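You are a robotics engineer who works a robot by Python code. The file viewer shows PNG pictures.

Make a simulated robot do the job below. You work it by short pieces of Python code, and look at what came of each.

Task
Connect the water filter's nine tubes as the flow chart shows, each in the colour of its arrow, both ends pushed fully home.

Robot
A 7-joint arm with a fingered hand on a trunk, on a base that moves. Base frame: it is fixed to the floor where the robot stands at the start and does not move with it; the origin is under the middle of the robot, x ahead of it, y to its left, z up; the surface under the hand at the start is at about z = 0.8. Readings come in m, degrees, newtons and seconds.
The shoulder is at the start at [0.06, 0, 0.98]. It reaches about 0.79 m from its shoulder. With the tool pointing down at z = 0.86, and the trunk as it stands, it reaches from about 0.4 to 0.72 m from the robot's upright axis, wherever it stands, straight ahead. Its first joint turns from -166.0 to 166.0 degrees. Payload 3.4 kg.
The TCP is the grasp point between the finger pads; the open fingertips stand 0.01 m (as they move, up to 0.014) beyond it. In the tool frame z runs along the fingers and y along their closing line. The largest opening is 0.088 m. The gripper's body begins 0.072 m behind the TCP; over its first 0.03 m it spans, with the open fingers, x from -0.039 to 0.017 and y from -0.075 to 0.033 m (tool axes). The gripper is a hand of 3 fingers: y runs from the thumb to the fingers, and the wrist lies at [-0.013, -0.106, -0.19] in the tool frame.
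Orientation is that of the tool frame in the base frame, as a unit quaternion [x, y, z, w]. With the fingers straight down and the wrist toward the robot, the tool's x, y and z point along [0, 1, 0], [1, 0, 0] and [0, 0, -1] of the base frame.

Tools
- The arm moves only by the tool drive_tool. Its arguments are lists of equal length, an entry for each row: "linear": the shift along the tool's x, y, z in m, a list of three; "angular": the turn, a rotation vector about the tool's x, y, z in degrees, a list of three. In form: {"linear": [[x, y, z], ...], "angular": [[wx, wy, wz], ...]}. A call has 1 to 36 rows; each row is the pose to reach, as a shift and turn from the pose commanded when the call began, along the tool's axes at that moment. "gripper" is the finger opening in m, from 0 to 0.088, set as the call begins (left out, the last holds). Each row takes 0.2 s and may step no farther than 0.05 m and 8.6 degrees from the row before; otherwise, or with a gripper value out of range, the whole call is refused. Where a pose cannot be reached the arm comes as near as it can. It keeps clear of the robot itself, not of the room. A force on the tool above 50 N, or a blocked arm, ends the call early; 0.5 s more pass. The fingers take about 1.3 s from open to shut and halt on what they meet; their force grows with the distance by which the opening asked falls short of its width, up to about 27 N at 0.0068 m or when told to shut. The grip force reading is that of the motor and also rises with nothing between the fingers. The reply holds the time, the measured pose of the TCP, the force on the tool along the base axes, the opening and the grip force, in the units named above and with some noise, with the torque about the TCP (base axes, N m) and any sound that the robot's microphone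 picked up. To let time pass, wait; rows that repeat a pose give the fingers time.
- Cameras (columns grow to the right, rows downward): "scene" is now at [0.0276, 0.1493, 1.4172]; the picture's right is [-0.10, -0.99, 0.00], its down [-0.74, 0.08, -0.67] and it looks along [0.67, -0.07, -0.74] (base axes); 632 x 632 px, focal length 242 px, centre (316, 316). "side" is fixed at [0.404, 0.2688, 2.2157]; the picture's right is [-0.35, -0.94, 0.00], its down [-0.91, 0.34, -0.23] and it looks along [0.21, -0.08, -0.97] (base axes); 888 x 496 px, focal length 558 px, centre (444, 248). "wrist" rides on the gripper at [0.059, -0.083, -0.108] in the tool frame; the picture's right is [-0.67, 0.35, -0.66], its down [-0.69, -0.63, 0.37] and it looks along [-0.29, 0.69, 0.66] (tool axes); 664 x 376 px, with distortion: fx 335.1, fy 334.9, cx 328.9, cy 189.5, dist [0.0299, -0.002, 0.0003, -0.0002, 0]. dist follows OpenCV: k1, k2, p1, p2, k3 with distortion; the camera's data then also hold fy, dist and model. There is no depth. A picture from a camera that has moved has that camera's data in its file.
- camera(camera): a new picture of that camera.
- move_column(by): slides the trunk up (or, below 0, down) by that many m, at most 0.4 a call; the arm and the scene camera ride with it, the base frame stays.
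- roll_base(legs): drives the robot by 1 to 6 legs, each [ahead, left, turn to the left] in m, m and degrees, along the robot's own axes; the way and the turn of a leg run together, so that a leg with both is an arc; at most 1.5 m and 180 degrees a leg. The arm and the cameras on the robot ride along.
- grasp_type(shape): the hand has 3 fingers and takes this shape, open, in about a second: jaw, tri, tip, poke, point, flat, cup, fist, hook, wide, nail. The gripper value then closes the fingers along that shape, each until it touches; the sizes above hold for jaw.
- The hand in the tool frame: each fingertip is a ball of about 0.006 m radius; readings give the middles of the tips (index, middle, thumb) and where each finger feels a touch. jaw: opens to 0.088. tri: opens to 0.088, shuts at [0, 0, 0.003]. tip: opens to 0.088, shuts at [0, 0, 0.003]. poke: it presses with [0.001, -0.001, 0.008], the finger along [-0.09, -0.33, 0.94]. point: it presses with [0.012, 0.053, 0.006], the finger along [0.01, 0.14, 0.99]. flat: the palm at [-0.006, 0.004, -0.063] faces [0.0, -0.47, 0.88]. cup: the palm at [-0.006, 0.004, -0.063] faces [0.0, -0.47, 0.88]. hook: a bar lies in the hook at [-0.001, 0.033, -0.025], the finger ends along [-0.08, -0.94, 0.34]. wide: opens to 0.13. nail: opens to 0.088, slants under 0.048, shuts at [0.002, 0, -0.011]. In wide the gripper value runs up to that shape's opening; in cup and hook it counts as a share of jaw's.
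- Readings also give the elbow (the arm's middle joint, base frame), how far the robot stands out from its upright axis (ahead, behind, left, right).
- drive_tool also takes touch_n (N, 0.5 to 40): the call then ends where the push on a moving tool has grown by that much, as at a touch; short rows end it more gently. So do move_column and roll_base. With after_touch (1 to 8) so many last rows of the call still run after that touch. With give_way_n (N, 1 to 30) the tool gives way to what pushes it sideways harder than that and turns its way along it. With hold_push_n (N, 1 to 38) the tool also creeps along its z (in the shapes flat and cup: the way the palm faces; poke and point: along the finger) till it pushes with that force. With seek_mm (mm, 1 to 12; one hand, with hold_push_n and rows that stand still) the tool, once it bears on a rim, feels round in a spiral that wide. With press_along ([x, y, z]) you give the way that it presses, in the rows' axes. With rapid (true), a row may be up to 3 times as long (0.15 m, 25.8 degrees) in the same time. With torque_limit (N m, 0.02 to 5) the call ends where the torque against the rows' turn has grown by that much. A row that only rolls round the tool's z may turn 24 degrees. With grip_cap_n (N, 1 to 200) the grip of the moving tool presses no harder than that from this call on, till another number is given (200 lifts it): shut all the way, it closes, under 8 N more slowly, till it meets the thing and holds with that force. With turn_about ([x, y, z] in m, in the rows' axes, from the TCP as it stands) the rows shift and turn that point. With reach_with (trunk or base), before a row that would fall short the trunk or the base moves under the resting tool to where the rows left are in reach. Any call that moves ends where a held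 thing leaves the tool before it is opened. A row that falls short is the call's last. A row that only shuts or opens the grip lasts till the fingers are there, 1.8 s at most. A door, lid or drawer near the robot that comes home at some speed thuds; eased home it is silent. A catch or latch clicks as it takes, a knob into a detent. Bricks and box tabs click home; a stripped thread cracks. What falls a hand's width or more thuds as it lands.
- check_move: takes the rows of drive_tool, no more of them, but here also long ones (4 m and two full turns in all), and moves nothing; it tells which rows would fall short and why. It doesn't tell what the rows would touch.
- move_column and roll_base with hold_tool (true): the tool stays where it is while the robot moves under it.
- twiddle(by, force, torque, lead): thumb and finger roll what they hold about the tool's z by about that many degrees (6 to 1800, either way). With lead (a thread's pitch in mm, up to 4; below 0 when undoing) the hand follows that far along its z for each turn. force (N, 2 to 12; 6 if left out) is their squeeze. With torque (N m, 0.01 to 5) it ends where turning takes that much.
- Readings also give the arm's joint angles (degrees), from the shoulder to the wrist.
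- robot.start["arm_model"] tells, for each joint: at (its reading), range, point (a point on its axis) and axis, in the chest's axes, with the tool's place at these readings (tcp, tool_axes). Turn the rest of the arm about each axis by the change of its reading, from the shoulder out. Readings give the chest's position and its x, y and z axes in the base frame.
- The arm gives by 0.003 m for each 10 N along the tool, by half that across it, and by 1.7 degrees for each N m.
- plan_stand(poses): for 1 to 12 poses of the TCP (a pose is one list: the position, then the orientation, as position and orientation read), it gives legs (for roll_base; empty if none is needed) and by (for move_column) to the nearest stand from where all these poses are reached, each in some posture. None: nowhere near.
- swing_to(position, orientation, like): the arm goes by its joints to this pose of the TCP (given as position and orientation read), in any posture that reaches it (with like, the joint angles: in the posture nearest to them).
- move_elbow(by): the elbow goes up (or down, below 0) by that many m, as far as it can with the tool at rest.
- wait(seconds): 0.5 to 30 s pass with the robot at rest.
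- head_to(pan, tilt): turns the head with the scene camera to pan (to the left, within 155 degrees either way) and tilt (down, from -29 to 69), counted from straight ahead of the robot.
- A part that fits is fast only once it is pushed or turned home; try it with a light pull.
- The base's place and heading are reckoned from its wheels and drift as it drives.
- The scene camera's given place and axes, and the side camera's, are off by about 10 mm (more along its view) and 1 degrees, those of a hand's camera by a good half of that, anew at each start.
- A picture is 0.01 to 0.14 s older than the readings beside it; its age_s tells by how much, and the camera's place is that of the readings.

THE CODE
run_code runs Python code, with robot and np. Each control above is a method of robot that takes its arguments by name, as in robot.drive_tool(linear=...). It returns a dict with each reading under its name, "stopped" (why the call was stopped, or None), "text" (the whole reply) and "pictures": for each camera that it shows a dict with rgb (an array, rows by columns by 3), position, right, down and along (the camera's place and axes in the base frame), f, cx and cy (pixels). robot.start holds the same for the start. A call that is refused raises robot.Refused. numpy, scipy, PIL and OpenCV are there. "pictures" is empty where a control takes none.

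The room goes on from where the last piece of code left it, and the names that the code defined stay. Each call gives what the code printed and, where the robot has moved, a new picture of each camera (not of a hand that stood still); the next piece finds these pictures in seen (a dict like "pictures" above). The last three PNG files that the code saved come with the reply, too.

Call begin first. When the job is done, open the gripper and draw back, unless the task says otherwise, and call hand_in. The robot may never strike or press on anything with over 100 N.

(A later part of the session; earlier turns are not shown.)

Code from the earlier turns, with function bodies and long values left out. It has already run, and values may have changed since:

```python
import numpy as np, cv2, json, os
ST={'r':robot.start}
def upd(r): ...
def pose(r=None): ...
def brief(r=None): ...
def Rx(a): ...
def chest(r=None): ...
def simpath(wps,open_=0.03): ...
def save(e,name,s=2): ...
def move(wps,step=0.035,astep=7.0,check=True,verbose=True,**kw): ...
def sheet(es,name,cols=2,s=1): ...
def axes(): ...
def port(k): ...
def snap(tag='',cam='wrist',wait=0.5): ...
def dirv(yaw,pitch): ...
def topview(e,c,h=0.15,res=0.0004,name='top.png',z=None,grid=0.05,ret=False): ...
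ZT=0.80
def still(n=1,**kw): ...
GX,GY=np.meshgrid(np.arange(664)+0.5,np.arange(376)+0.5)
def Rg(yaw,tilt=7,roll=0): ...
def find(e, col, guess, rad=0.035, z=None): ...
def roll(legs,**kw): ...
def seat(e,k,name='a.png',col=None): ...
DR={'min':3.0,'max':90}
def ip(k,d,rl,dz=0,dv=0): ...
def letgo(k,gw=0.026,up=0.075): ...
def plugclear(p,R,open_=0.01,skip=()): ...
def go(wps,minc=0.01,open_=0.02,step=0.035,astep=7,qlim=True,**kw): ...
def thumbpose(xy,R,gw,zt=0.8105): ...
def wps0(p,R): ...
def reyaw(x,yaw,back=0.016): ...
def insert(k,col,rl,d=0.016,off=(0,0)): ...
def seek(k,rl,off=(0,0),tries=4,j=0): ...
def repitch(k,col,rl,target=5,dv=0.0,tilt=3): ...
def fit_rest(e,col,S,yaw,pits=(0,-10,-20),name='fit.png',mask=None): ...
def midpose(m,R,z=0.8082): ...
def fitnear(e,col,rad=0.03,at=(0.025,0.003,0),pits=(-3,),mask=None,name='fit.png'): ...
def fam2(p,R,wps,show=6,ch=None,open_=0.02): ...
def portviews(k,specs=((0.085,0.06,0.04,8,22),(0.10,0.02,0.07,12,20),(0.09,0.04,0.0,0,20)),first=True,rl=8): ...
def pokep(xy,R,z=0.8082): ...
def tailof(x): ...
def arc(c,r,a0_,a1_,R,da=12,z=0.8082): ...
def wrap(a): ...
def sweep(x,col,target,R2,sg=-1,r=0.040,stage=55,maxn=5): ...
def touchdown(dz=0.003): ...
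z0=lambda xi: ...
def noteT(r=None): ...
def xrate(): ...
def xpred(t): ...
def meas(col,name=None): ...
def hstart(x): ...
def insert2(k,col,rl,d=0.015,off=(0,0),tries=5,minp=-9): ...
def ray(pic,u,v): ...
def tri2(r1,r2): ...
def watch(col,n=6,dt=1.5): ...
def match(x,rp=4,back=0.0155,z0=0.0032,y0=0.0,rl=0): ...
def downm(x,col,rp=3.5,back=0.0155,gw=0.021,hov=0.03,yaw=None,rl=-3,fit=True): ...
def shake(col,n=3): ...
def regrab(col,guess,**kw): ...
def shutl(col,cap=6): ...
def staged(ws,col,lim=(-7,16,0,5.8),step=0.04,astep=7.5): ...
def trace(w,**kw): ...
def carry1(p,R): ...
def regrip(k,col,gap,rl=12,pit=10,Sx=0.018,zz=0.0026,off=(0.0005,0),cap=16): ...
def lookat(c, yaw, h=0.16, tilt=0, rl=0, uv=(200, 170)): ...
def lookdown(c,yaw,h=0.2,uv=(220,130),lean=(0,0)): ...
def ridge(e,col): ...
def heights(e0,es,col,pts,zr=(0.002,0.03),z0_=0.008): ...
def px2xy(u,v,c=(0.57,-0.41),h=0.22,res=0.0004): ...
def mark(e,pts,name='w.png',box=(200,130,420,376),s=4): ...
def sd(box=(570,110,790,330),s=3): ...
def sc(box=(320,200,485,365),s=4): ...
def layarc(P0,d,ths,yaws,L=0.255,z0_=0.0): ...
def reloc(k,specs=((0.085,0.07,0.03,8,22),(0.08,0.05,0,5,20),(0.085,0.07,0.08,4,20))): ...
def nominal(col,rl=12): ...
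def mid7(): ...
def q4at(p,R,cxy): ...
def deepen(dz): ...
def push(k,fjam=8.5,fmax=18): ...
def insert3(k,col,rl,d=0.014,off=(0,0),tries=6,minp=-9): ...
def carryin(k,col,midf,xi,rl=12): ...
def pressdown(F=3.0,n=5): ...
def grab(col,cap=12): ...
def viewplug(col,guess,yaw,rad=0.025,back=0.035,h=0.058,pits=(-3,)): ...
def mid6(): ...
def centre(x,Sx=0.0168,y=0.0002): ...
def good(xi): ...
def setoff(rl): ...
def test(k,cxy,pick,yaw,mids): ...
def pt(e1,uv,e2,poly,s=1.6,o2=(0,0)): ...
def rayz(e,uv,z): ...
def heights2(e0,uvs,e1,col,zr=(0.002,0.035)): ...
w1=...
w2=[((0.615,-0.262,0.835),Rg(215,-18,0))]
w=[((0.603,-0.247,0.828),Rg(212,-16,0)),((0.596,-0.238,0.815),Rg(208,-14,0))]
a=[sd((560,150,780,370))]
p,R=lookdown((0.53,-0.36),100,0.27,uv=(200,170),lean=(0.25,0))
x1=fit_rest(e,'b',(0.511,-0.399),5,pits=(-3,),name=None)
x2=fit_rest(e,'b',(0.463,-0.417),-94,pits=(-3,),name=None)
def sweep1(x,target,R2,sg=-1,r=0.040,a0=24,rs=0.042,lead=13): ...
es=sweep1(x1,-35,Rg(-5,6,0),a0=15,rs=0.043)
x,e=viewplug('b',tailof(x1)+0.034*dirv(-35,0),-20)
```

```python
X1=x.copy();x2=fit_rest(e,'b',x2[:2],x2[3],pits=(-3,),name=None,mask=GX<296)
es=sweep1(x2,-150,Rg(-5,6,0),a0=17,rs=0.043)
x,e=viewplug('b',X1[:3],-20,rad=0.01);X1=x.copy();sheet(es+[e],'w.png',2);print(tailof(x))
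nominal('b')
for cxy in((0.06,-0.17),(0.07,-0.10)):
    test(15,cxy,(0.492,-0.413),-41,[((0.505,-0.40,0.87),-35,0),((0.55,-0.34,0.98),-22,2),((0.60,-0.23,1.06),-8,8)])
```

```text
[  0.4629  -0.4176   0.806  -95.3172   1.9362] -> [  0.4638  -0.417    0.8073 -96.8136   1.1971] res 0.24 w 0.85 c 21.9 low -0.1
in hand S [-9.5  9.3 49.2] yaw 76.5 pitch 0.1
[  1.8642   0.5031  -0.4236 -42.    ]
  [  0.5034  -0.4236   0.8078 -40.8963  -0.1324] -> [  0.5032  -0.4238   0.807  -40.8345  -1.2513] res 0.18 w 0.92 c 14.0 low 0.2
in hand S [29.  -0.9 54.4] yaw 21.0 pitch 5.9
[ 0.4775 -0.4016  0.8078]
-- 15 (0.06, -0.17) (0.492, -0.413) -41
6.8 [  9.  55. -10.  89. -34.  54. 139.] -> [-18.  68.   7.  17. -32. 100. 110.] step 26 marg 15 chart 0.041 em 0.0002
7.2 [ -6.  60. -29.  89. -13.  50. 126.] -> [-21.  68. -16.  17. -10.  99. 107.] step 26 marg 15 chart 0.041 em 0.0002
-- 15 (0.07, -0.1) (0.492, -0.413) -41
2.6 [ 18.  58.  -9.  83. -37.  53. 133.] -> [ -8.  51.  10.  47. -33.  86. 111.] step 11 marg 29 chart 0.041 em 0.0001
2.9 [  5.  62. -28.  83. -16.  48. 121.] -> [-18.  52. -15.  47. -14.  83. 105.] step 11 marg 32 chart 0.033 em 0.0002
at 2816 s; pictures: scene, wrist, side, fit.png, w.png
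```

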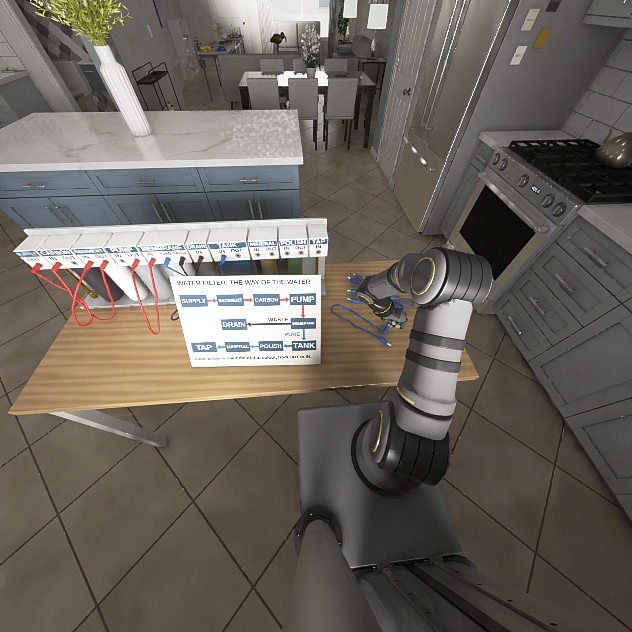

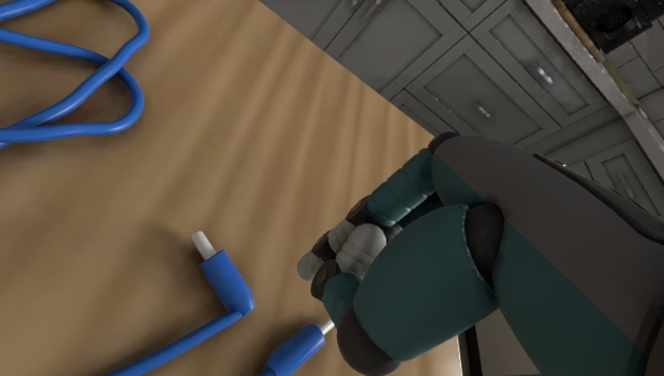

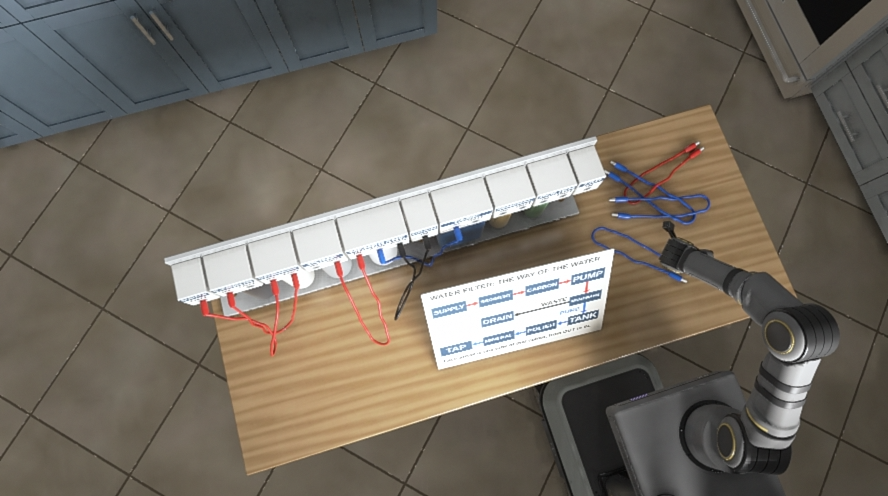

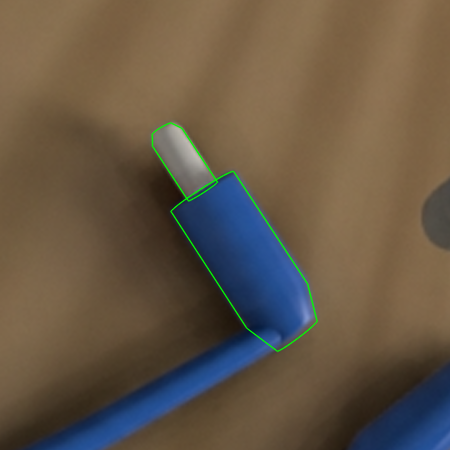

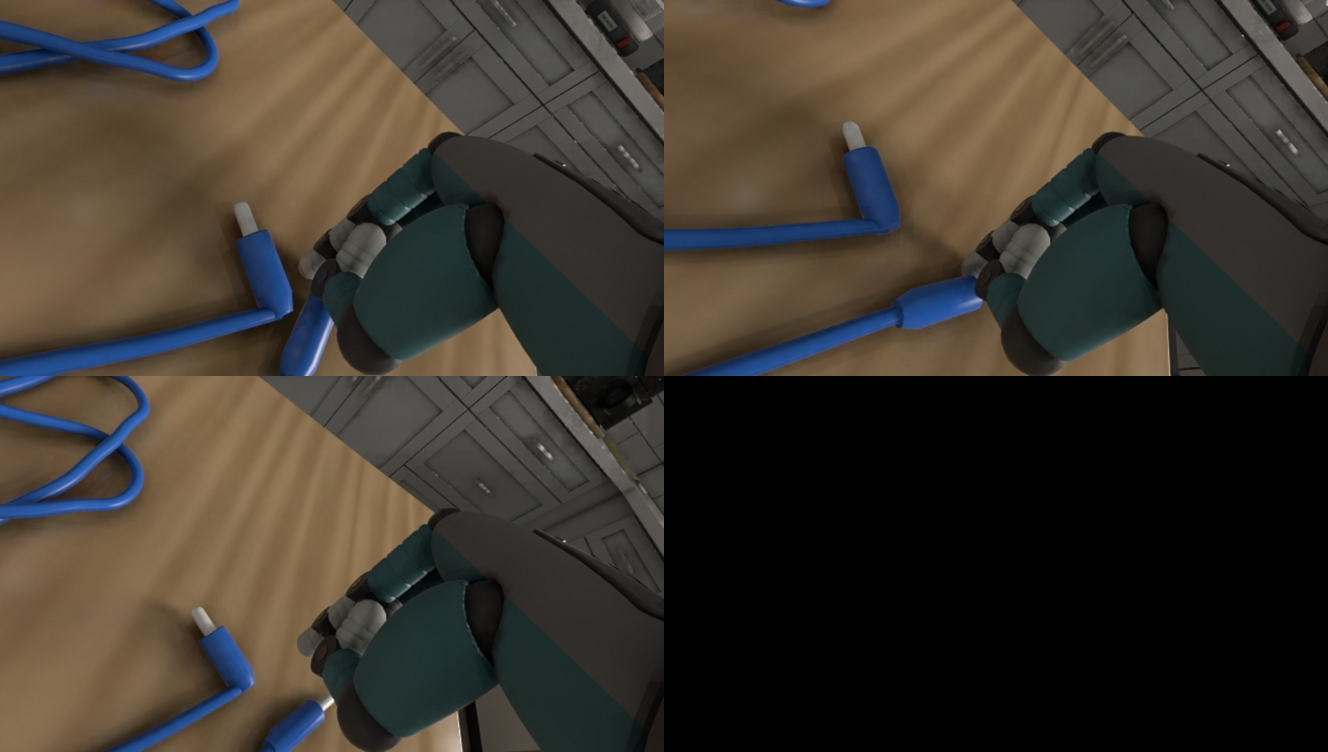

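```python
p,R=pose();go([(p+[0,0,0.08],R),((0.53,-0.38,1.16),Rg(0,8,0))],qlim=False);upd(robot.grasp_type(shape='jaw'));still(3,gripper=0.021,grip_cap_n=12)
roll([[0,0.15,0],[0.022,0,0]]);o0=port(15).copy();reloc(15,specs=((0.085,0.07,0.03,8,22),(0.08,0.06,-0.03,5,20),(0.085,0.07,0.09,4,20)));X1[:2]+=(port(15)-o0)[:2]
def mid15(): return [((0.507,-0.40,0.87),Rg(-35,4,0)),((0.555,-0.34,0.98),Rg(-22,4,2)),((0.605,-0.23,1.06),Rg(-8,4,8)),ip(15,0.045,12,0.012,-0.01)]
nominal('b');m=mid15();cxy=chest()[0][:2];print(q4at(*ip(15,-0.018,12),cxy))
w=[m[3],m[2],m[1],m[0],((0.478,-0.402,0.855),Rg(-38,4,0))];s=simpath(w);print(s);assert s[0]['chart']>0.01
trace(w,gripper=0.021)
e=snap();b=find(e,'b',X1[:2],rad=0.012);X1=fit_rest(e,'b',b[1:3],b[3],pits=(-3,),mask=GX<352)
```

```text
roll stop: None None
chest [ 0.0653 -0.1005  1.1035] hdg -2.59
ports seen [13, 14, 15, 16, 17]
shift mm/deg [-0.55 -2.63  0.55  0.01] sd [0.19 0.14 0.34 0.02] rms px 0.21
ports seen [13, 14, 15, 16, 17]
shift mm/deg [-0.89 -0.51 -0.56  0.  ] sd [0.14 0.1  0.29 0.02] rms px 0.13
[13, 14, 15, 16, 17]
[14, 15, 16, 17]
[12, 13, 14, 15, 16, 17]
reloc 3 views shift [0.57 0.22 0.13 0.1 ] sd [0.43 0.37 0.35 0.04] px 0.13 last dv [-0.4 -0.1 -0.8]
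[-0.0009 -0.0029  0.0003] [ 0.6971 -0.0882  1.0217] -3.260827586615763
(np.float64(45.0), 0.0)
({'table': 0.0494, 'unit': 0.0495, 'chart': 0.0406}, 0.0, array([ 33.,  48.,  12.,  92., -55.,  60., 139.]), 32.7)
[ 0.619 -0.095  1.038] [11.0, 36.6, 34.1, 75.2, -44.6, 82.3, 122.2] [-0.578, 0.012] t 2834.6
[ 0.605 -0.23   1.06 ] [24.2, 32.6, 30.4, 76.2, -45.9, 79.7, 109.9] [-0.578, 0.012] t 2836.0
[ 0.555 -0.34   0.98 ] [28.9, 36.4, 20.1, 85.3, -50.6, 70.7, 121.1] [-0.578, 0.012] t 2837.4
[ 0.507 -0.4    0.87 ] [31.9, 49.2, 13.1, 86.0, -55.2, 63.6, 134.6] [-0.578, 0.012] t 2838.9
[ 0.478 -0.402  0.855] [34.0, 48.1, 13.1, 92.2, -56.4, 60.5, 140.0] [-0.578, 0.012] t 2839.6
  [  0.5019  -0.4259   0.8072 -40.7664   0.7318] -> [  0.5021  -0.4257   0.8074 -40.0386   0.9321] res 0.22 w 0.89 c 17.0 low 0.2
in hand S [32.   6.  47.7] yaw 2.1 pitch 3.3
at 2840 s; pictures: scene, wrist, side, a.png, fit.png
```

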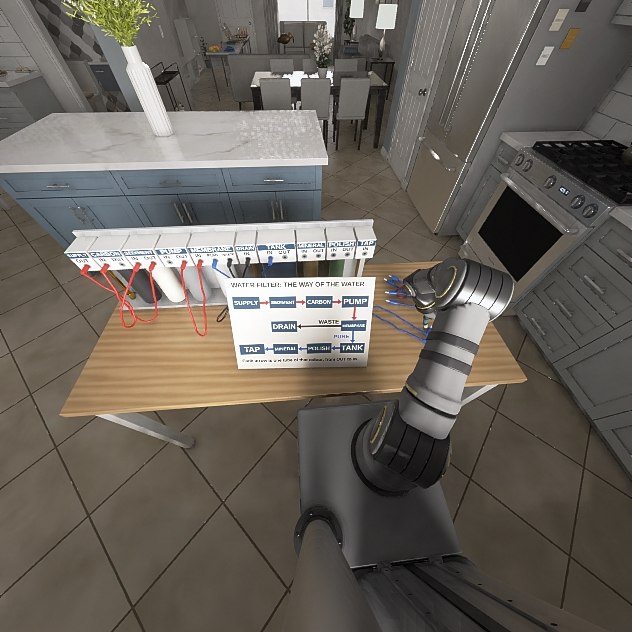

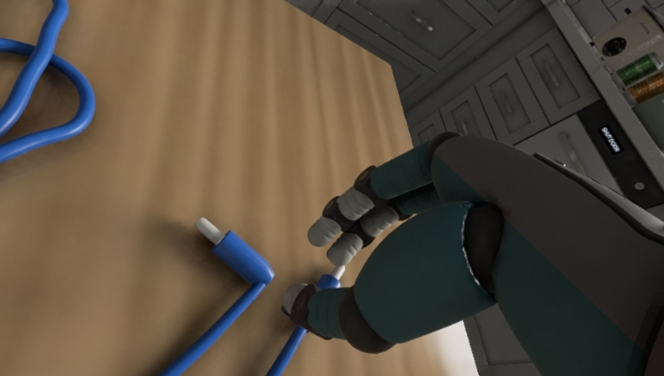

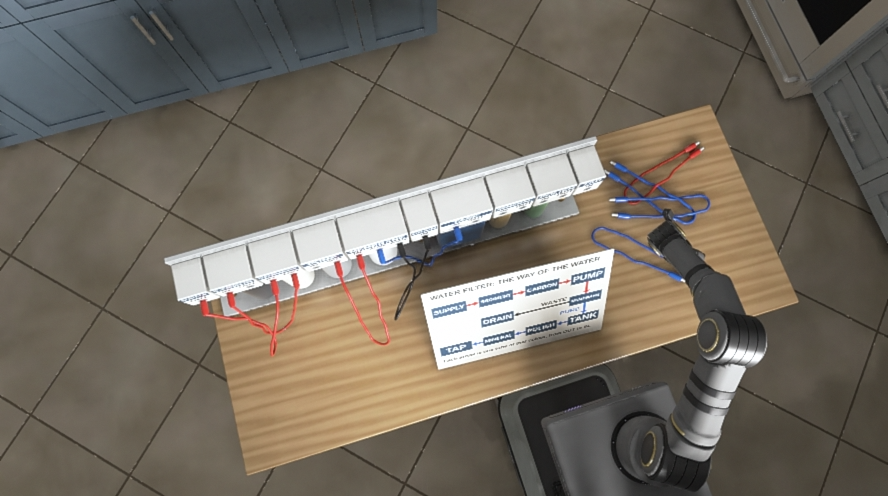

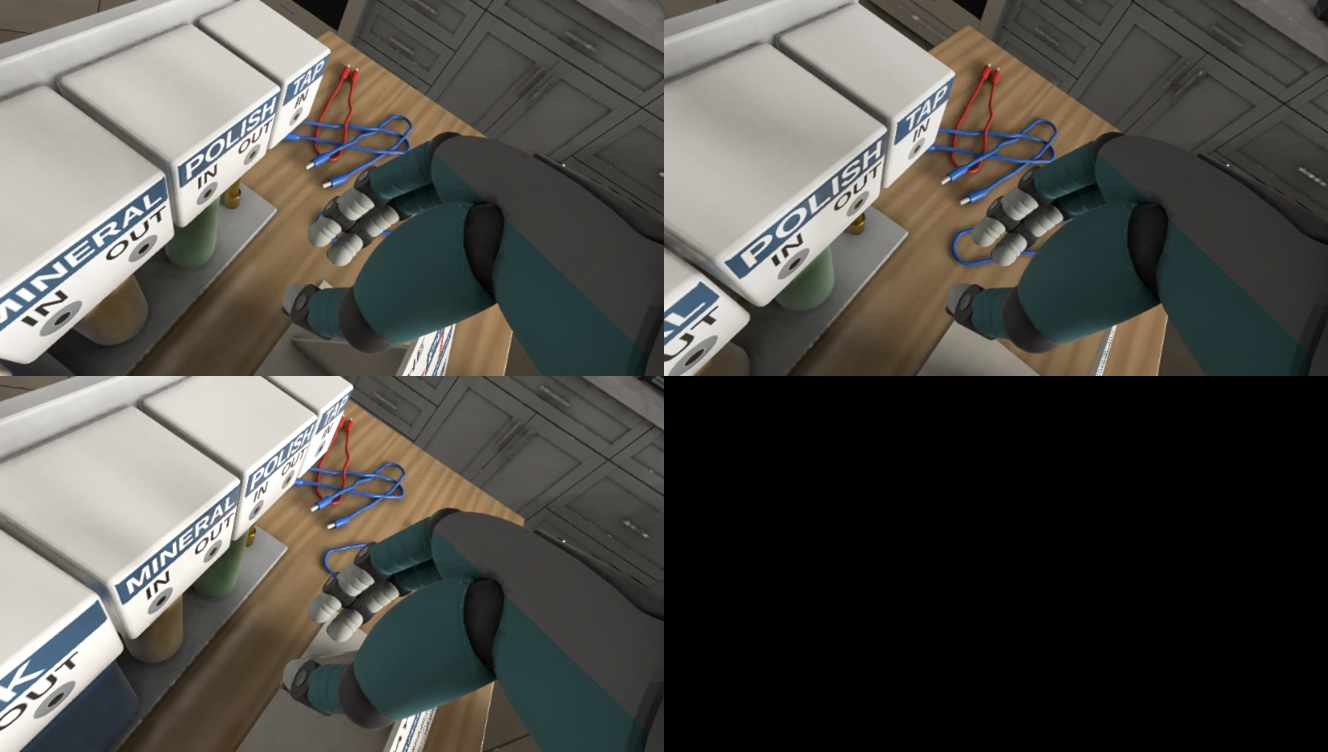

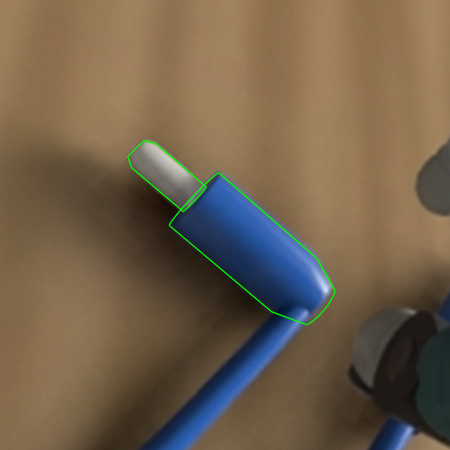

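```python
DR['min']=-1
x=downm(X1,'b',rp=5.5,rl=-1.5,gw=0.020,back=0.0162)
centre(x);pressdown(3.0);xi=grab('b')
if good(xi): res_=carryin(15,'b',mid15,xi)
```

```text
down z 0.8110 q [31.4, 58.4, 9.7, 82.9, -57.5, 60.5, 143.2] touch [None, [-0.0127, 0.0143, 0.0102], [-0.0035, -0.0173, 0.0102]]
  [  0.5032  -0.4281   0.8076 -24.7952  19.7126] -> [  0.5029  -0.4272   0.8078 -40.5917   2.0584] res 0.11 w 0.84 c 10.2 low 0.0
in hand S [16.9 -2.4  4. ] yaw 0.2 pitch 3.4
z 0.8108 touch
pressed 3.2 z 0.8089 [None, [-0.0125, 0.0141, 0.0093], None]
press [0.85, 0.74, 3.28] [[0.0054, 0.0051, 0.0031], [-0.0095, 0.006, 0.0028], [0.0002, -0.0098, 0.0043]]
  ih tip [31.4 -3.3  5.8] yaw -3.5 pitch 4.7 z0 3.2 Sx 16.5 ty -2.8 y0 -1.2 zt 2.9 res 0.13 w 0.83
z0 3.24
2859.2 [9.3, 36.9, 31.5, 73.7, -42.8, 83.4, 122.5] [[0.0058, 0.0053, 0.0028], [-0.0092, 0.0062, 0.0027], [-0.0005, -0.009, 0.0028]] None
  t 2860.2 tip [32.1 -4.4  4.4] yaw -5.4 pitch 2.2 z0 3.2 Sx 17.2 res 0.34 w 0.94 rate -0.53
  t 2863.1 tip [32.1 -2.9  5.1] yaw -2.3 pitch 4.6 z0 2.6 Sx 17.2 res 0.31 w 0.92 rate 0.39
  try 0 off [0. 0.] t 2868.3 tip [5.6 2.  1.8] F 1.3 stop
 tip [5.6 1.7 0.9] F [-3.3 -1.5  0.1] gf 16.1 heard None tx [5.3, -8.9, -0.4] 
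 tip [6.9 1.2 0.9] F [-4.4 -1.  -0.3] gf 16.1 heard None tx [5.2, -9.4, -1.2] 
 tip [8.1 1.7 1.5] F [-3.6 -1.5  0.8] gf 16.1 heard None tx [5.2, -8.0, -1.2] 
 tip [9.  1.6 1.7] F [-4.  -0.6  0. ] gf 16.4 heard None tx [4.8, -9.7, 0.0] 
 tip [9.5 0.7 2.2] F [-4.7 -0.1  0.4] gf 16.6 heard None tx [4.7, -8.9, -1.7] 
 tip [11.4  0.6  1.4] F [-7.1 -0.6 -0.2] gf 15.9 heard None tx [5.4, -9.2, -0.8] 
 tip [11.8  1.4  1.2] F [-9.3 -0.3 -0.6] gf 15.6 heard None tx [5.3, -9.4, -0.6] 
 tip [12.6  0.3  1.8] F [-11.9  -1.2  -0.8] gf 15.6 heard None tx [4.8, -9.2, -0.5] 
 tip [14.8 -0.7  1.4] F [-14.3  -0.1  -0.9] gf 16.2 heard None tx [5.6, -8.8, -1.1] 
 tip [16.4 -0.2  1.3] F [-12.2  -0.6  -2.1] gf 16.2 heard snap tx [4.9, -8.0, 0.1] 
snap
more tip [16.6 -0.3  1.2] F [-12.6  -0.1  -1.8] gf 15.7 heard None tx [5.2, -8.3, 0.2] 
pull tip [13.8 -1.2  1.1] F [ 5.5  2.2 -0.4] gf 16.0 heard None tx [5.0, -9.2, 0.5] 
done
at 2884 s; pictures: scene, wrist, side, fit.png, ih.png, a.png
```

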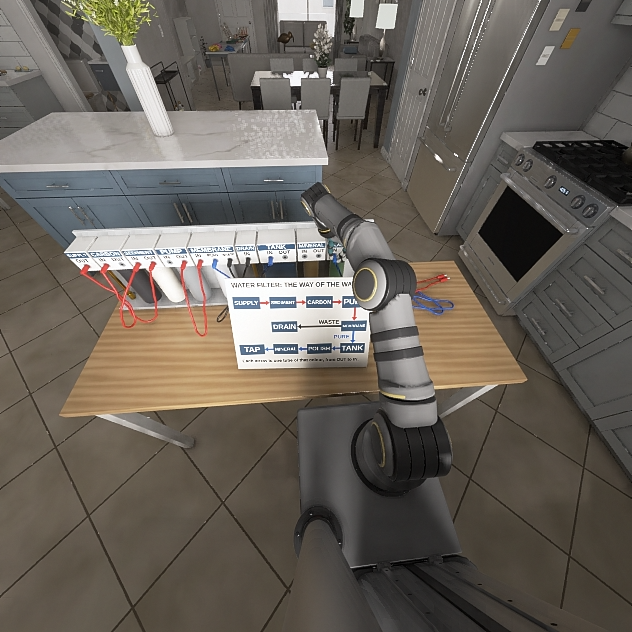

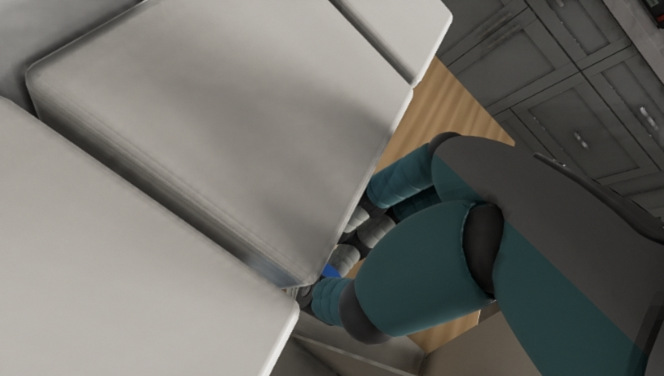

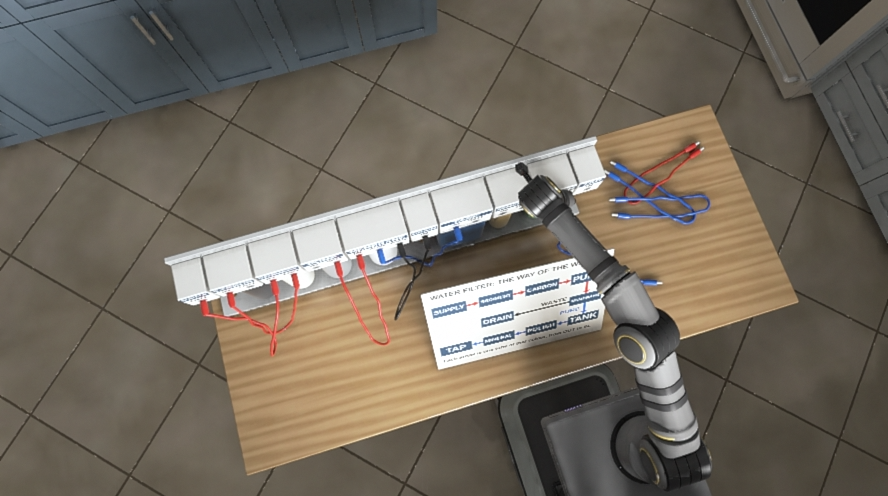

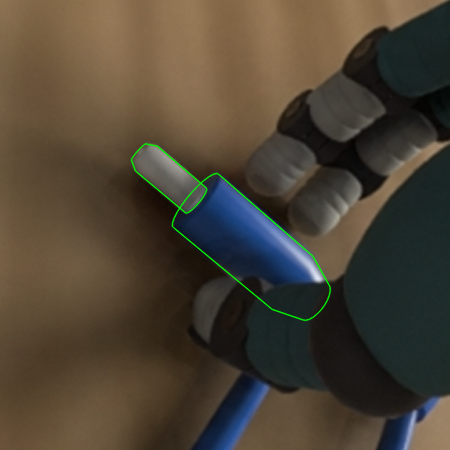

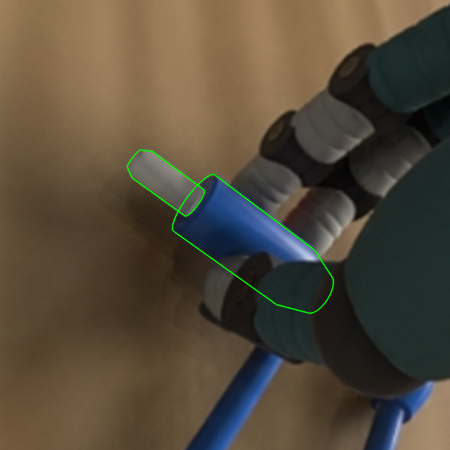

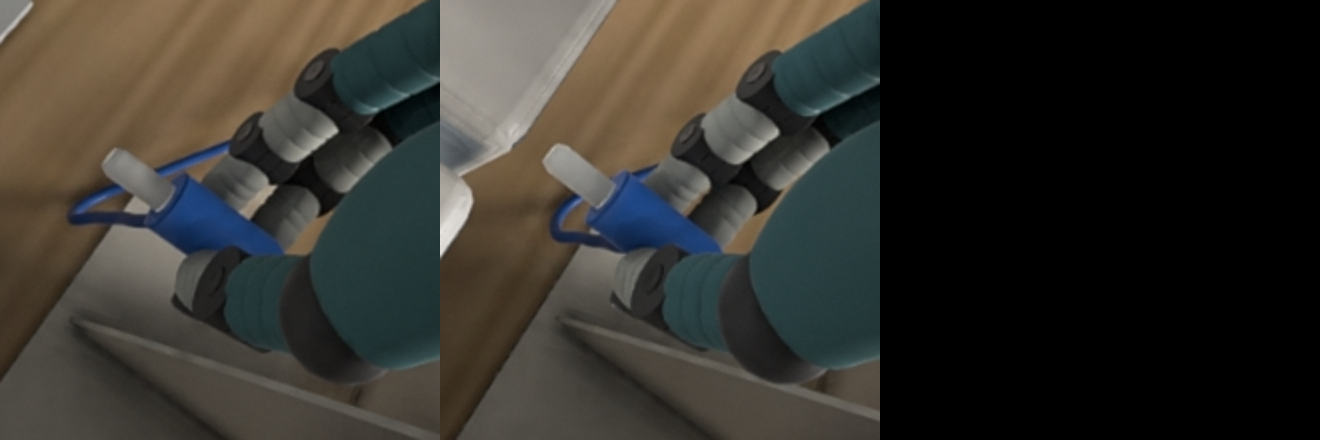

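```python
letgo(15,gw=0.022,up=0.05)
N,V,Z=axes();go([(port(15)-N*0.085+Z*0.065+V*0.02,Rg(2,20,10))],qlim=False,minc=0.006)
e=snap();seat(e,15)
m=mid15();go([((0.60,-0.24,1.08),Rg(0,6,4)),((0.52,-0.34,0.98),Rg(10,4,0)),((0.44,-0.35,0.90),Rg(20,4,0))],qlim=False)
p,R=lookdown((0.50,-0.31),90,0.26,uv=(180,190),lean=(0.25,0.1));s=simpath([(p,R)]);print(s);assert s[0]['chart']>0.02
move([(p,R)]);e=snap(wait=0.8);save(e,'w.png',1.5)
topview(e,(0.53,-0.25),h=0.17,res=0.0004,name='top.png',z=ZT+0.006)
```

```text
({'table': 0.0967, 'unit': 0.2043, 'chart': 0.0705}, 0.0001, array([ 88.,  56.,  65.,  94., -44.,  48., -19.]), 15.4)
t 2897.1 p [ 0.4868 -0.3826  0.9221] x [-0.036  0.996  0.077] z [-0.281  0.063 -0.958] F [0.5, 0.3, 1.3] w 0.0213 gf 0.0 q [87.5, 57.0, 65.1, 93.8, -44.0, 48.3, -18.5] stop None
at 2898 s; pictures: scene, wrist, side, a.png, w.png, top.png
```

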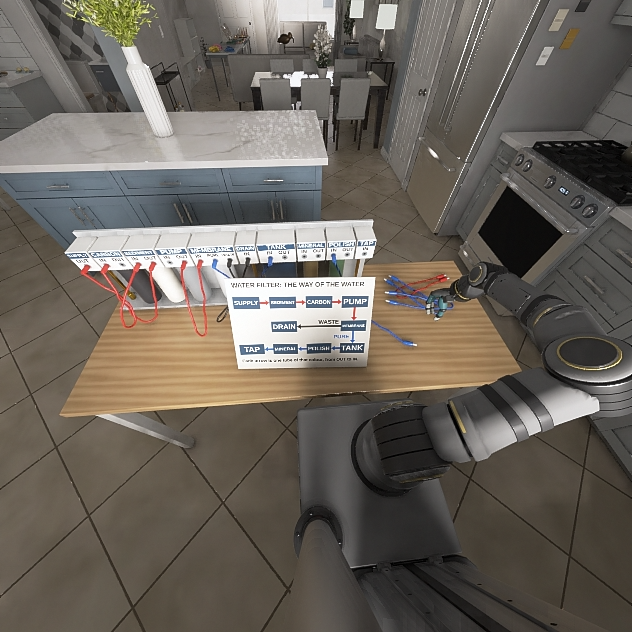

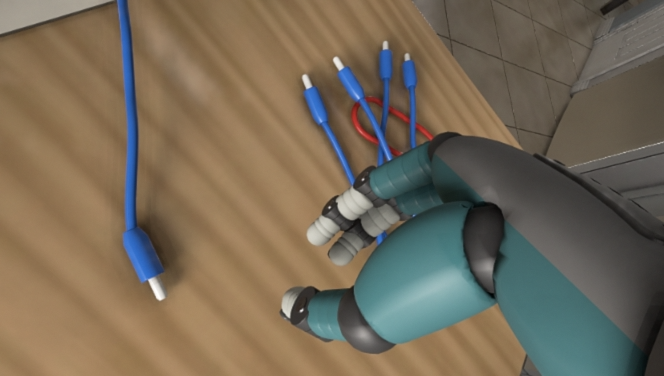

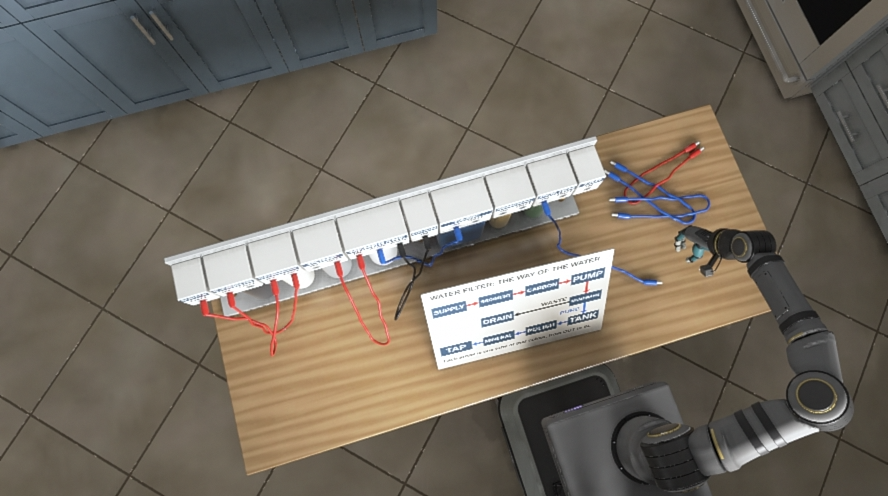

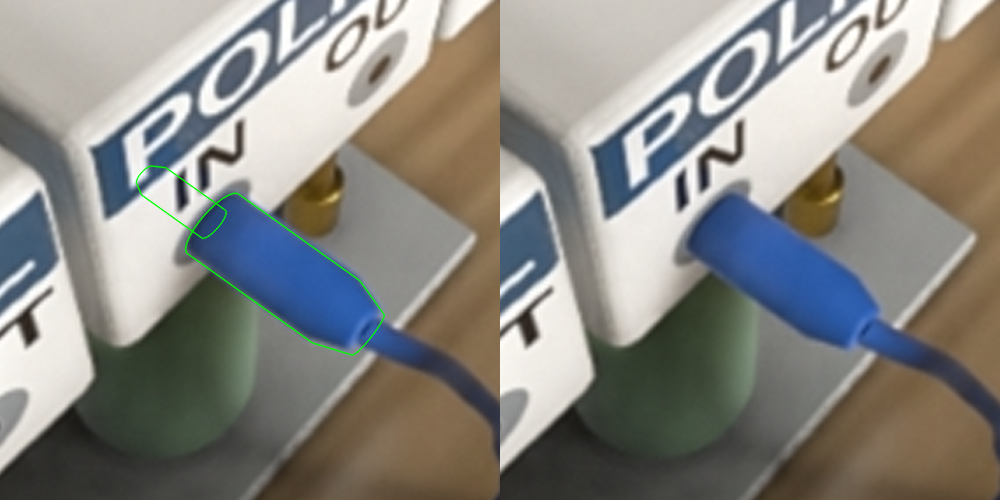

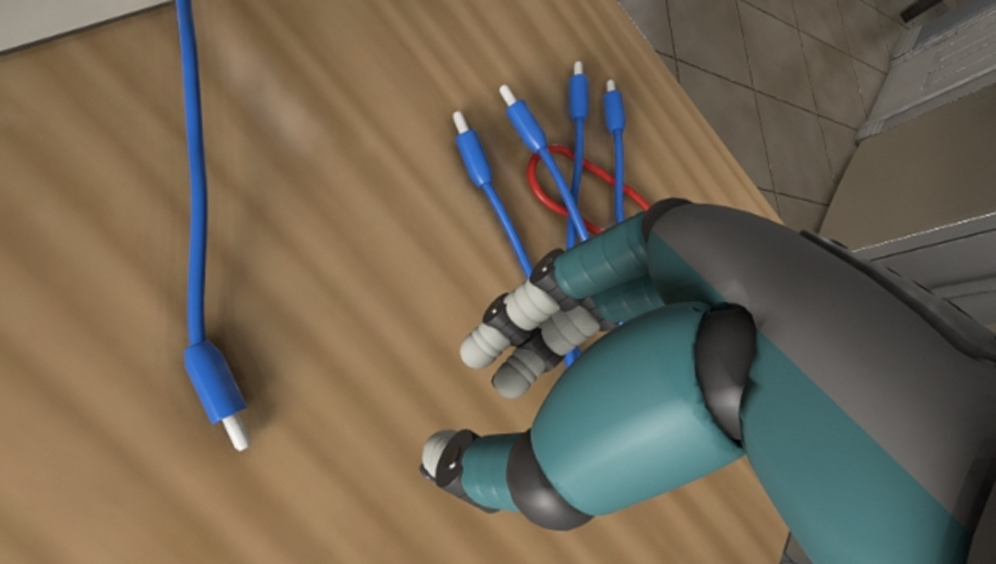

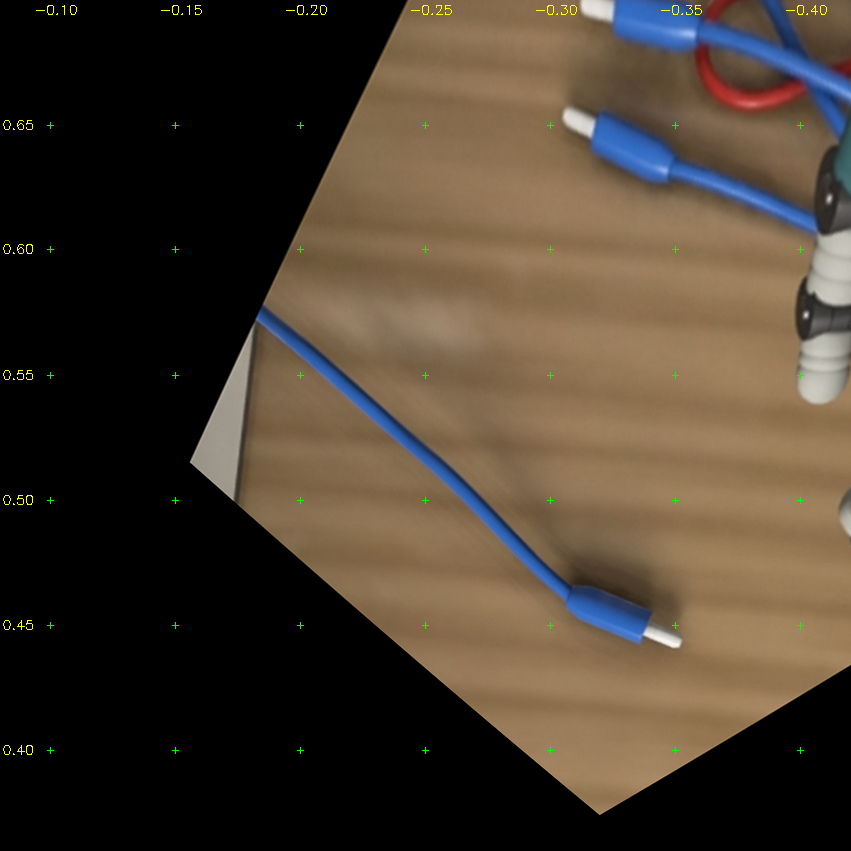

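```python
b=find(e,'b',(0.45,-0.337),rad=0.015);XB=fit_rest(e,'b',b[1:3],b[3],pits=(-3,-12),mask=GX<300);tl=tailof(XB);print(tl)
nominal('b');cxy=(0.073,0.02);print(q4at(*ip(12,-0.018,12),cxy),q4at(*ip(12,-0.018,12),(0.076,0.06)))
def at(yaw): return (tl+0.018*dirv(yaw,0))[:2]
test(12,cxy,at(250),-110,[((0.47,-0.32,0.86),-90,0),((0.52,-0.31,0.98),-60,0),((0.58,-0.23,1.08),-30,4),((0.62,-0.06,1.085),-5,10)])
cw=[((0.50,-0.31,0.96),120,0),((0.56,-0.26,1.06),70,0),((0.61,-0.15,1.10),25,4),((0.62,-0.02,1.085),2,10)]
test(12,cxy,at(215),215,[((0.46,-0.32,0.86),170,0)]+cw)
test(12,cxy,at(165),165,[((0.46,-0.31,0.86),150,0)]+cw)
```

```text
[   0.4487   -0.3384    0.8073 -112.8803    1.1488] -> [   0.4489   -0.3382    0.8069 -112.0486   -0.1363] res 0.32 w 0.91 c 21.1 low 0.1
  [   0.4487   -0.3384    0.8072 -112.8427    0.2386] -> [   0.4489   -0.3382    0.8069 -112.0434   -0.1353] res 0.32 w 0.91 c 21.1 low 0.1
in hand S [ 37.3  -1.6 123.4] yaw -155.7 pitch 2.8
[ 0.4616 -0.3067  0.807 ]
(np.float64(38.0), 0.0) (np.float64(46.0), 0.0)
-- 12 (0.073, 0.02) [ 0.4555 -0.3236] -110
5.7 [ 34.  83.  -8.  34.  -7.  98. 162.] -> [-12.  57.  10.  38. -33.  91. 112.] step 14 marg 10 chart 0.013 em 0.0001
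8.8 [  46.   85.   29.   34.  138. -102.   -9.] -> [ -0.  62.  46.  38. 116. -98. -61.] step 14 marg 13 chart 0.029 em 0.0001
-- 12 (0.073, 0.02) [ 0.4469 -0.317 ] 215
-- 12 (0.073, 0.02) [ 0.4442 -0.302 ] 165
3.2 [  62.   73.   22.   55.    5.   80. -129.] -> [-17.  56.  -4.  38. -22.  89. 109.] step 14 marg 26 chart 0.030 em 0.0001
3.5 [  51.   71.   -1.   55.   26.   82. -138.] -> [-27.  59. -32.  38.   2.  88. 102.] step 14 marg 27 chart 0.030 em 0.0001
at 2898 s; pictures: fit.png
```

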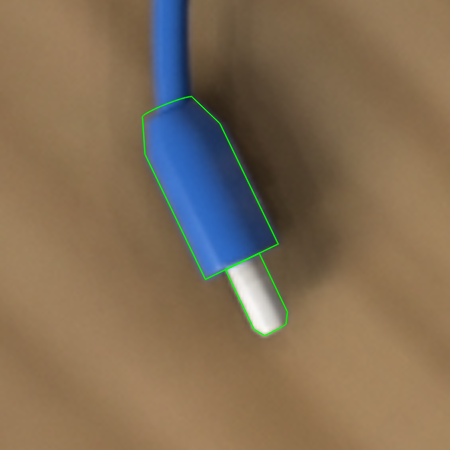

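```python
go([((0.50,-0.38,1.0),Rg(60,0,0)),((0.53,-0.33,1.17),Rg(10,8,0))],qlim=False);brief();print(ST['r']['elbow'])
roll([[-0.006,0,0],[0,0.122,0],[0.008,0,0]]);o0=port(12).copy()
go([((0.57,-0.15,1.17),Rg(5,15,5))],qlim=False)
reloc(13,specs=((0.085,0.075,0.03,8,22),(0.08,0.07,0.07,5,20),(0.08,0.075,0.13,4,20)));XB[:2]+=(port(12)-o0)[:2]
def mid12(): return [((0.468,-0.335,0.87),Rg(-96,4,0)),((0.51,-0.335,0.99),Rg(-70,4,0)),((0.565,-0.27,1.095),Rg(-40,4,2)),((0.612,-0.15,1.10),Rg(-15,4,8)),((0.625,-0.02,1.075),Rg(-5,4,12)),ip(12,0.04,12,0.012,-0.008)]
nominal('b');m=mid12();cxy=chest()[0][:2];print(q4at(*ip(12,-0.018,12),cxy),plugclear(*ip(12,-0.015,12)))
p2,R2=match(np.r_[XB[:3],XB[3],0],5.5,0.0162,0.0028,0,-1.5)
w=m[::-1]+[(p2+[0,0,0.035],R2)]
for i in range(1,len(w)+1): print(simpath(w[:i]))
print(simpath(w+[(p2,R2)]))
```

```text
t 2901.1 p [ 0.5305 -0.3309  1.1669] x [0.976 0.169 0.139] z [ 0.139  0.014 -0.99 ] F [0.4, 0.4, 0.2] w 0.0213 gf 0.1 q [69.8, 9.6, 58.0, 92.3, -43.1, 63.9, 79.8] stop None
[0.1734, -0.1541, 1.3582]
roll stop: None None
chest [0.0735 0.0216 1.104 ] hdg -2.52
ports seen [12, 13, 14, 16, 17]
shift mm/deg [ 0.48 -1.08 -0.47 -0.  ] sd [0.17 0.17 0.31 0.02] rms px 0.11
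ports seen [12, 13, 14, 16, 17]
shift mm/deg [-0.49  0.61  0.49 -0.  ] sd [0.15 0.17 0.31 0.02] rms px 0.10
[12, 13, 14, 16, 17]
[12, 13, 14]
[12, 13, 14]
reloc 3 views shift [ 0.34 -0.37  0.18 -0.01] sd [0.41 0.47 0.36 0.06] px 0.07 last dv [-0. -0.  0.]
[ 0.0003 -0.0008  0.0001] [0.7029 0.0066 1.0218] -3.267744679866752
(np.float64(39.0), 0.0001) {11: 0.0215}
({'table': 0.2282, 'unit': 0.0605, 'chart': 0.037}, 0.0, array([ 15.,  46.,  53.,  70., -58.,  92., 130.]), 22.7)
({'table': 0.2282, 'unit': 0.0605, 'chart': 0.037}, 0.0, array([ 28.,  40.,  55.,  72., -56.,  91., 119.]), 22.7)
({'table': 0.2282, 'unit': 0.0605, 'chart': 0.037}, 0.0, array([ 36.,  40.,  50.,  65., -58.,  94., 111.]), 21.2)
({'table': 0.2282, 'unit': 0.0605, 'chart': 0.037}, 0.0, array([ 39.,  48.,  40.,  51., -61., 103., 117.]), 12.3)
({'table': 0.1844, 'unit': 0.0605, 'chart': 0.037}, 0.0, array([ 43.,  62.,  34.,  44., -58., 106., 138.]), 9.4)
({'table': 0.0644, 'unit': 0.0605, 'chart': 0.037}, 0.0, array([ 47.,  76.,  32.,  41., -50., 103., 161.]), 9.4)
({'table': 0.0392, 'unit': 0.0605, 'chart': 0.037}, 0.0001, array([ 42.,  81.,  17.,  32., -31., 105., 170.]), 2.0)
({'table': 0.0042, 'unit': 0.0605, 'chart': 0.037}, 0.0001, array([ 40.,  89.,  17.,  24., -31., 105., 169.]), 2.0)
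at 2913 s; pictures: scene, wrist, side, a.png
```

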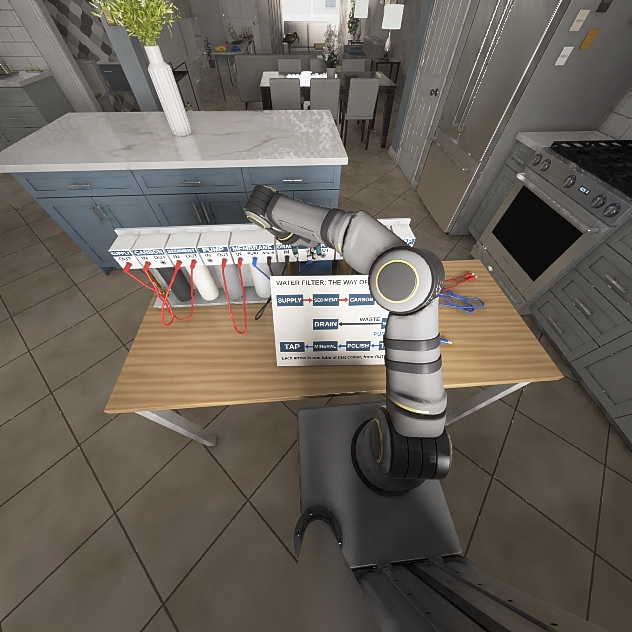

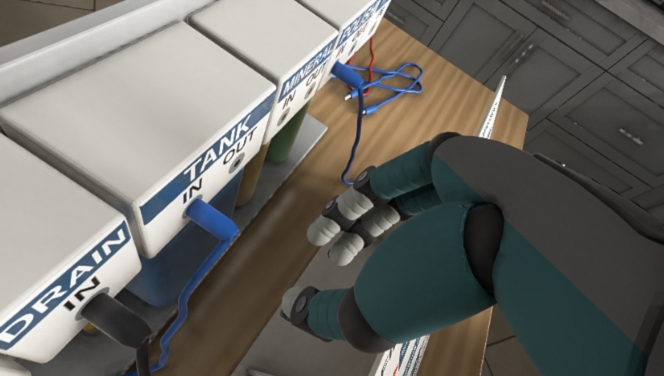

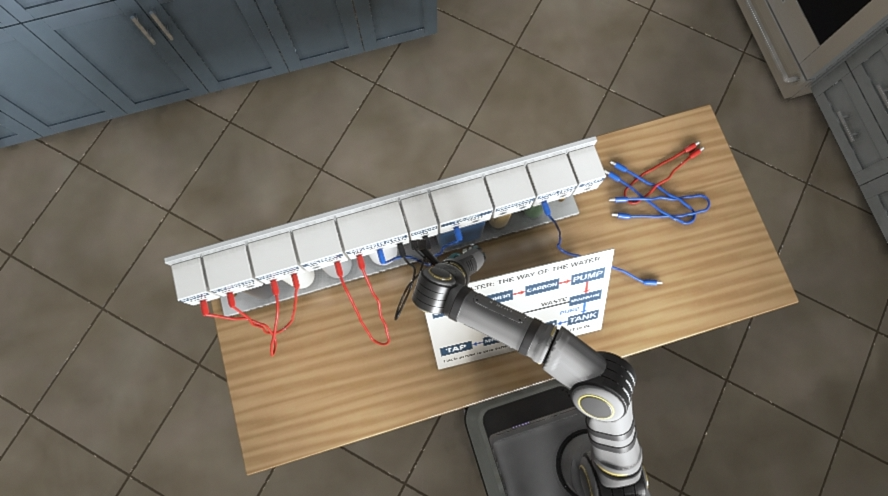

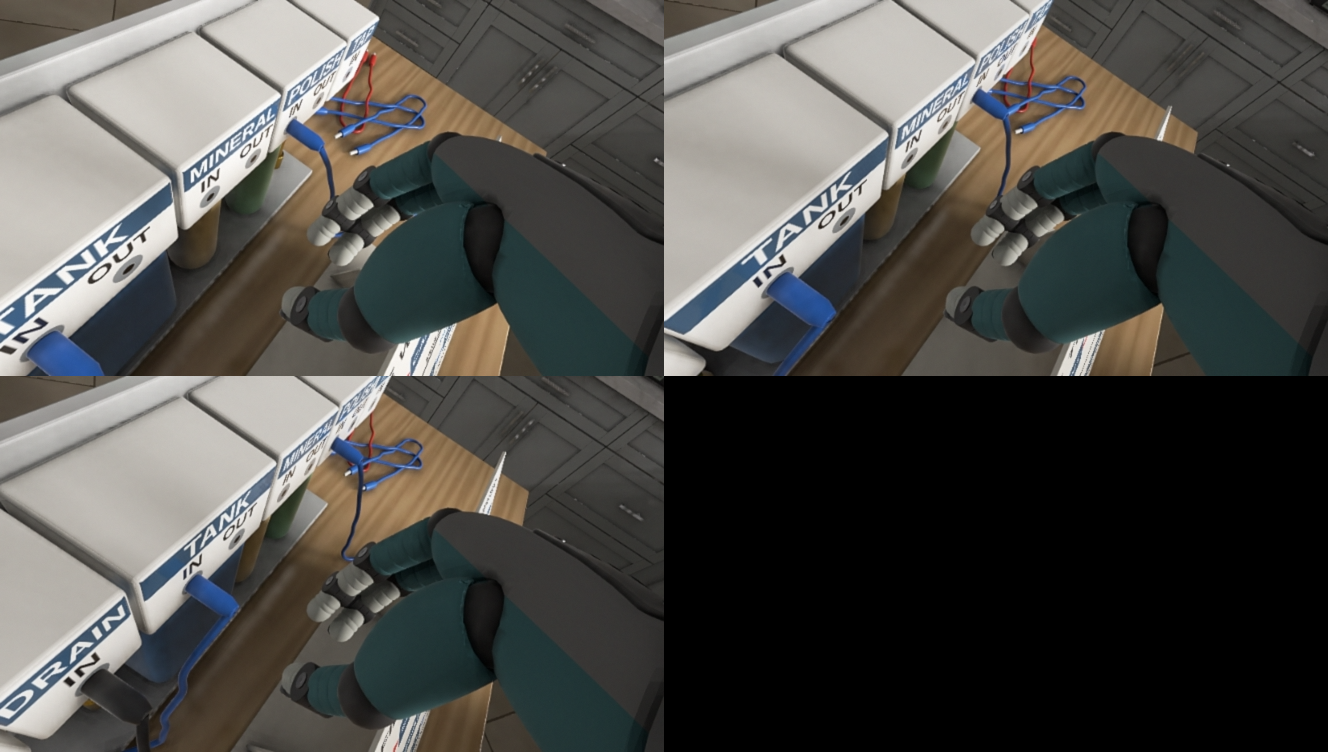

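```python
def test2(k,pick,yaw,mids,show=2):
    p=np.r_[pick,0.81];R=Rg(yaw,5.5,0)@Rx(-1.5)
    w=[(p+[0,0,0.01],R)]+[(a,Rg(y,4,r_)) for a,y,r_ in mids]+[ip(k,0.04,12,0.012,-0.008),ip(k,-0.018,12)]
    print('--',k,pick,yaw);return fam2(p,R,w,show=show)
ccw=[((0.52,-0.335,0.99),-55,0),((0.565,-0.27,1.095),-35,2),((0.612,-0.15,1.10),-15,8),((0.625,-0.02,1.075),-5,12)]
test2(12,(0.474,-0.333),-82,[((0.48,-0.34,0.87),-75,0)]+ccw)
cw=[((0.49,-0.31,0.96),120,0),((0.55,-0.27,1.06),72,0),((0.61,-0.16,1.10),28,4),((0.625,-0.02,1.08),2,10)]
qs=test2(12,(0.425,-0.285),185,[((0.44,-0.30,0.86),160,0)]+cw)
```

```text
-- 12 (0.474, -0.333) -82
5.3 [ 45.  79.  30.  47. -57.  93. 157.] -> [  1.  62.  48.  39. -65.  98. 119.] step 13 marg 15 chart 0.021 em 0.0001
7.1 [ 42.  78.  22.  47. 131. -90. -25.] -> [ -1.  60.  41.  39. 121. -96. -62.] step 13 marg 19 chart 0.017 em 0.0001
-- 12 (0.425, -0.285) 185
3.0 [  58.   73.   18.   55.    0.   88. -143.] -> [-17.  56.  -6.  39. -20.  89. 108.] step 13 marg 26 chart 0.036 em 0.0001
3.3 [  47.   72.   -2.   55.   19.   89. -151.] -> [-27.  59. -34.  39.   3.  88. 101.] step 13 marg 21 chart 0.036 em 0.0001
at 2913 s; pictures: none, as the robot has not moved
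```

```python
go([((0.58,0.05,1.16),Rg(10,10,4)),((0.54,-0.25,1.17),Rg(40,4,0)),((0.46,-0.36,1.02),Rg(80,4,0)),((0.43,-0.37,0.88),Rg(95,4,0))],qlim=False);brief()
upd(robot.grasp_type(shape='poke'));e=snap();XB=fit_rest(e,'b',XB[:2],XB[3],pits=(-3,),mask=GX<296)
es=sweep1(XB,-80,Rg(95,6,0),sg=1,a0=20)
p,R=pose();move([((0.445,-0.385,0.865),Rg(95,4,0))],verbose=False);e=snap();b=find(e,'b',(0.468,-0.34),rad=0.025);print(b);x=fit_rest(e,'b',b[1:3],b[3],pits=(-3,));sheet(es+[e],'w.png',2);print(tailof(x))
```

```text
t 2919.2 p [ 0.4326 -0.372   0.8782] x [-0.085  0.994  0.066] z [-0.001  0.066 -0.998] F [1.0, 0.9, -0.2] w 0.0213 gf 0.0 q [102.9, 70.0, 62.4, 84.8, -29.2, 42.1, -56.6] stop None
  [   0.4484   -0.3405    0.8074 -113.8261    2.2299] -> [   0.4488   -0.3404    0.807  -111.8653   -7.0661] res 0.44 w 0.99 c 30.9 low 0.2
in hand S [25.4 18.5 72.5] yaw -153.4 pitch 3.6
(1.7338731288909912, np.float64(0.47050000000000003), np.float64(-0.3425), -78)
  [  0.4696  -0.3426   0.8078 -77.1127  -0.0828] -> [  0.4703  -0.3424   0.8068 -76.6211   0.2516] res 0.36 w 0.98 c 21.8 low -0.1
in hand S [37.1 28.7 61.9] yaw 171.5 pitch -4.3
[ 0.4625 -0.3093  0.8067]
at 2930 s; pictures: scene, wrist, side, fit.png, w.png
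```

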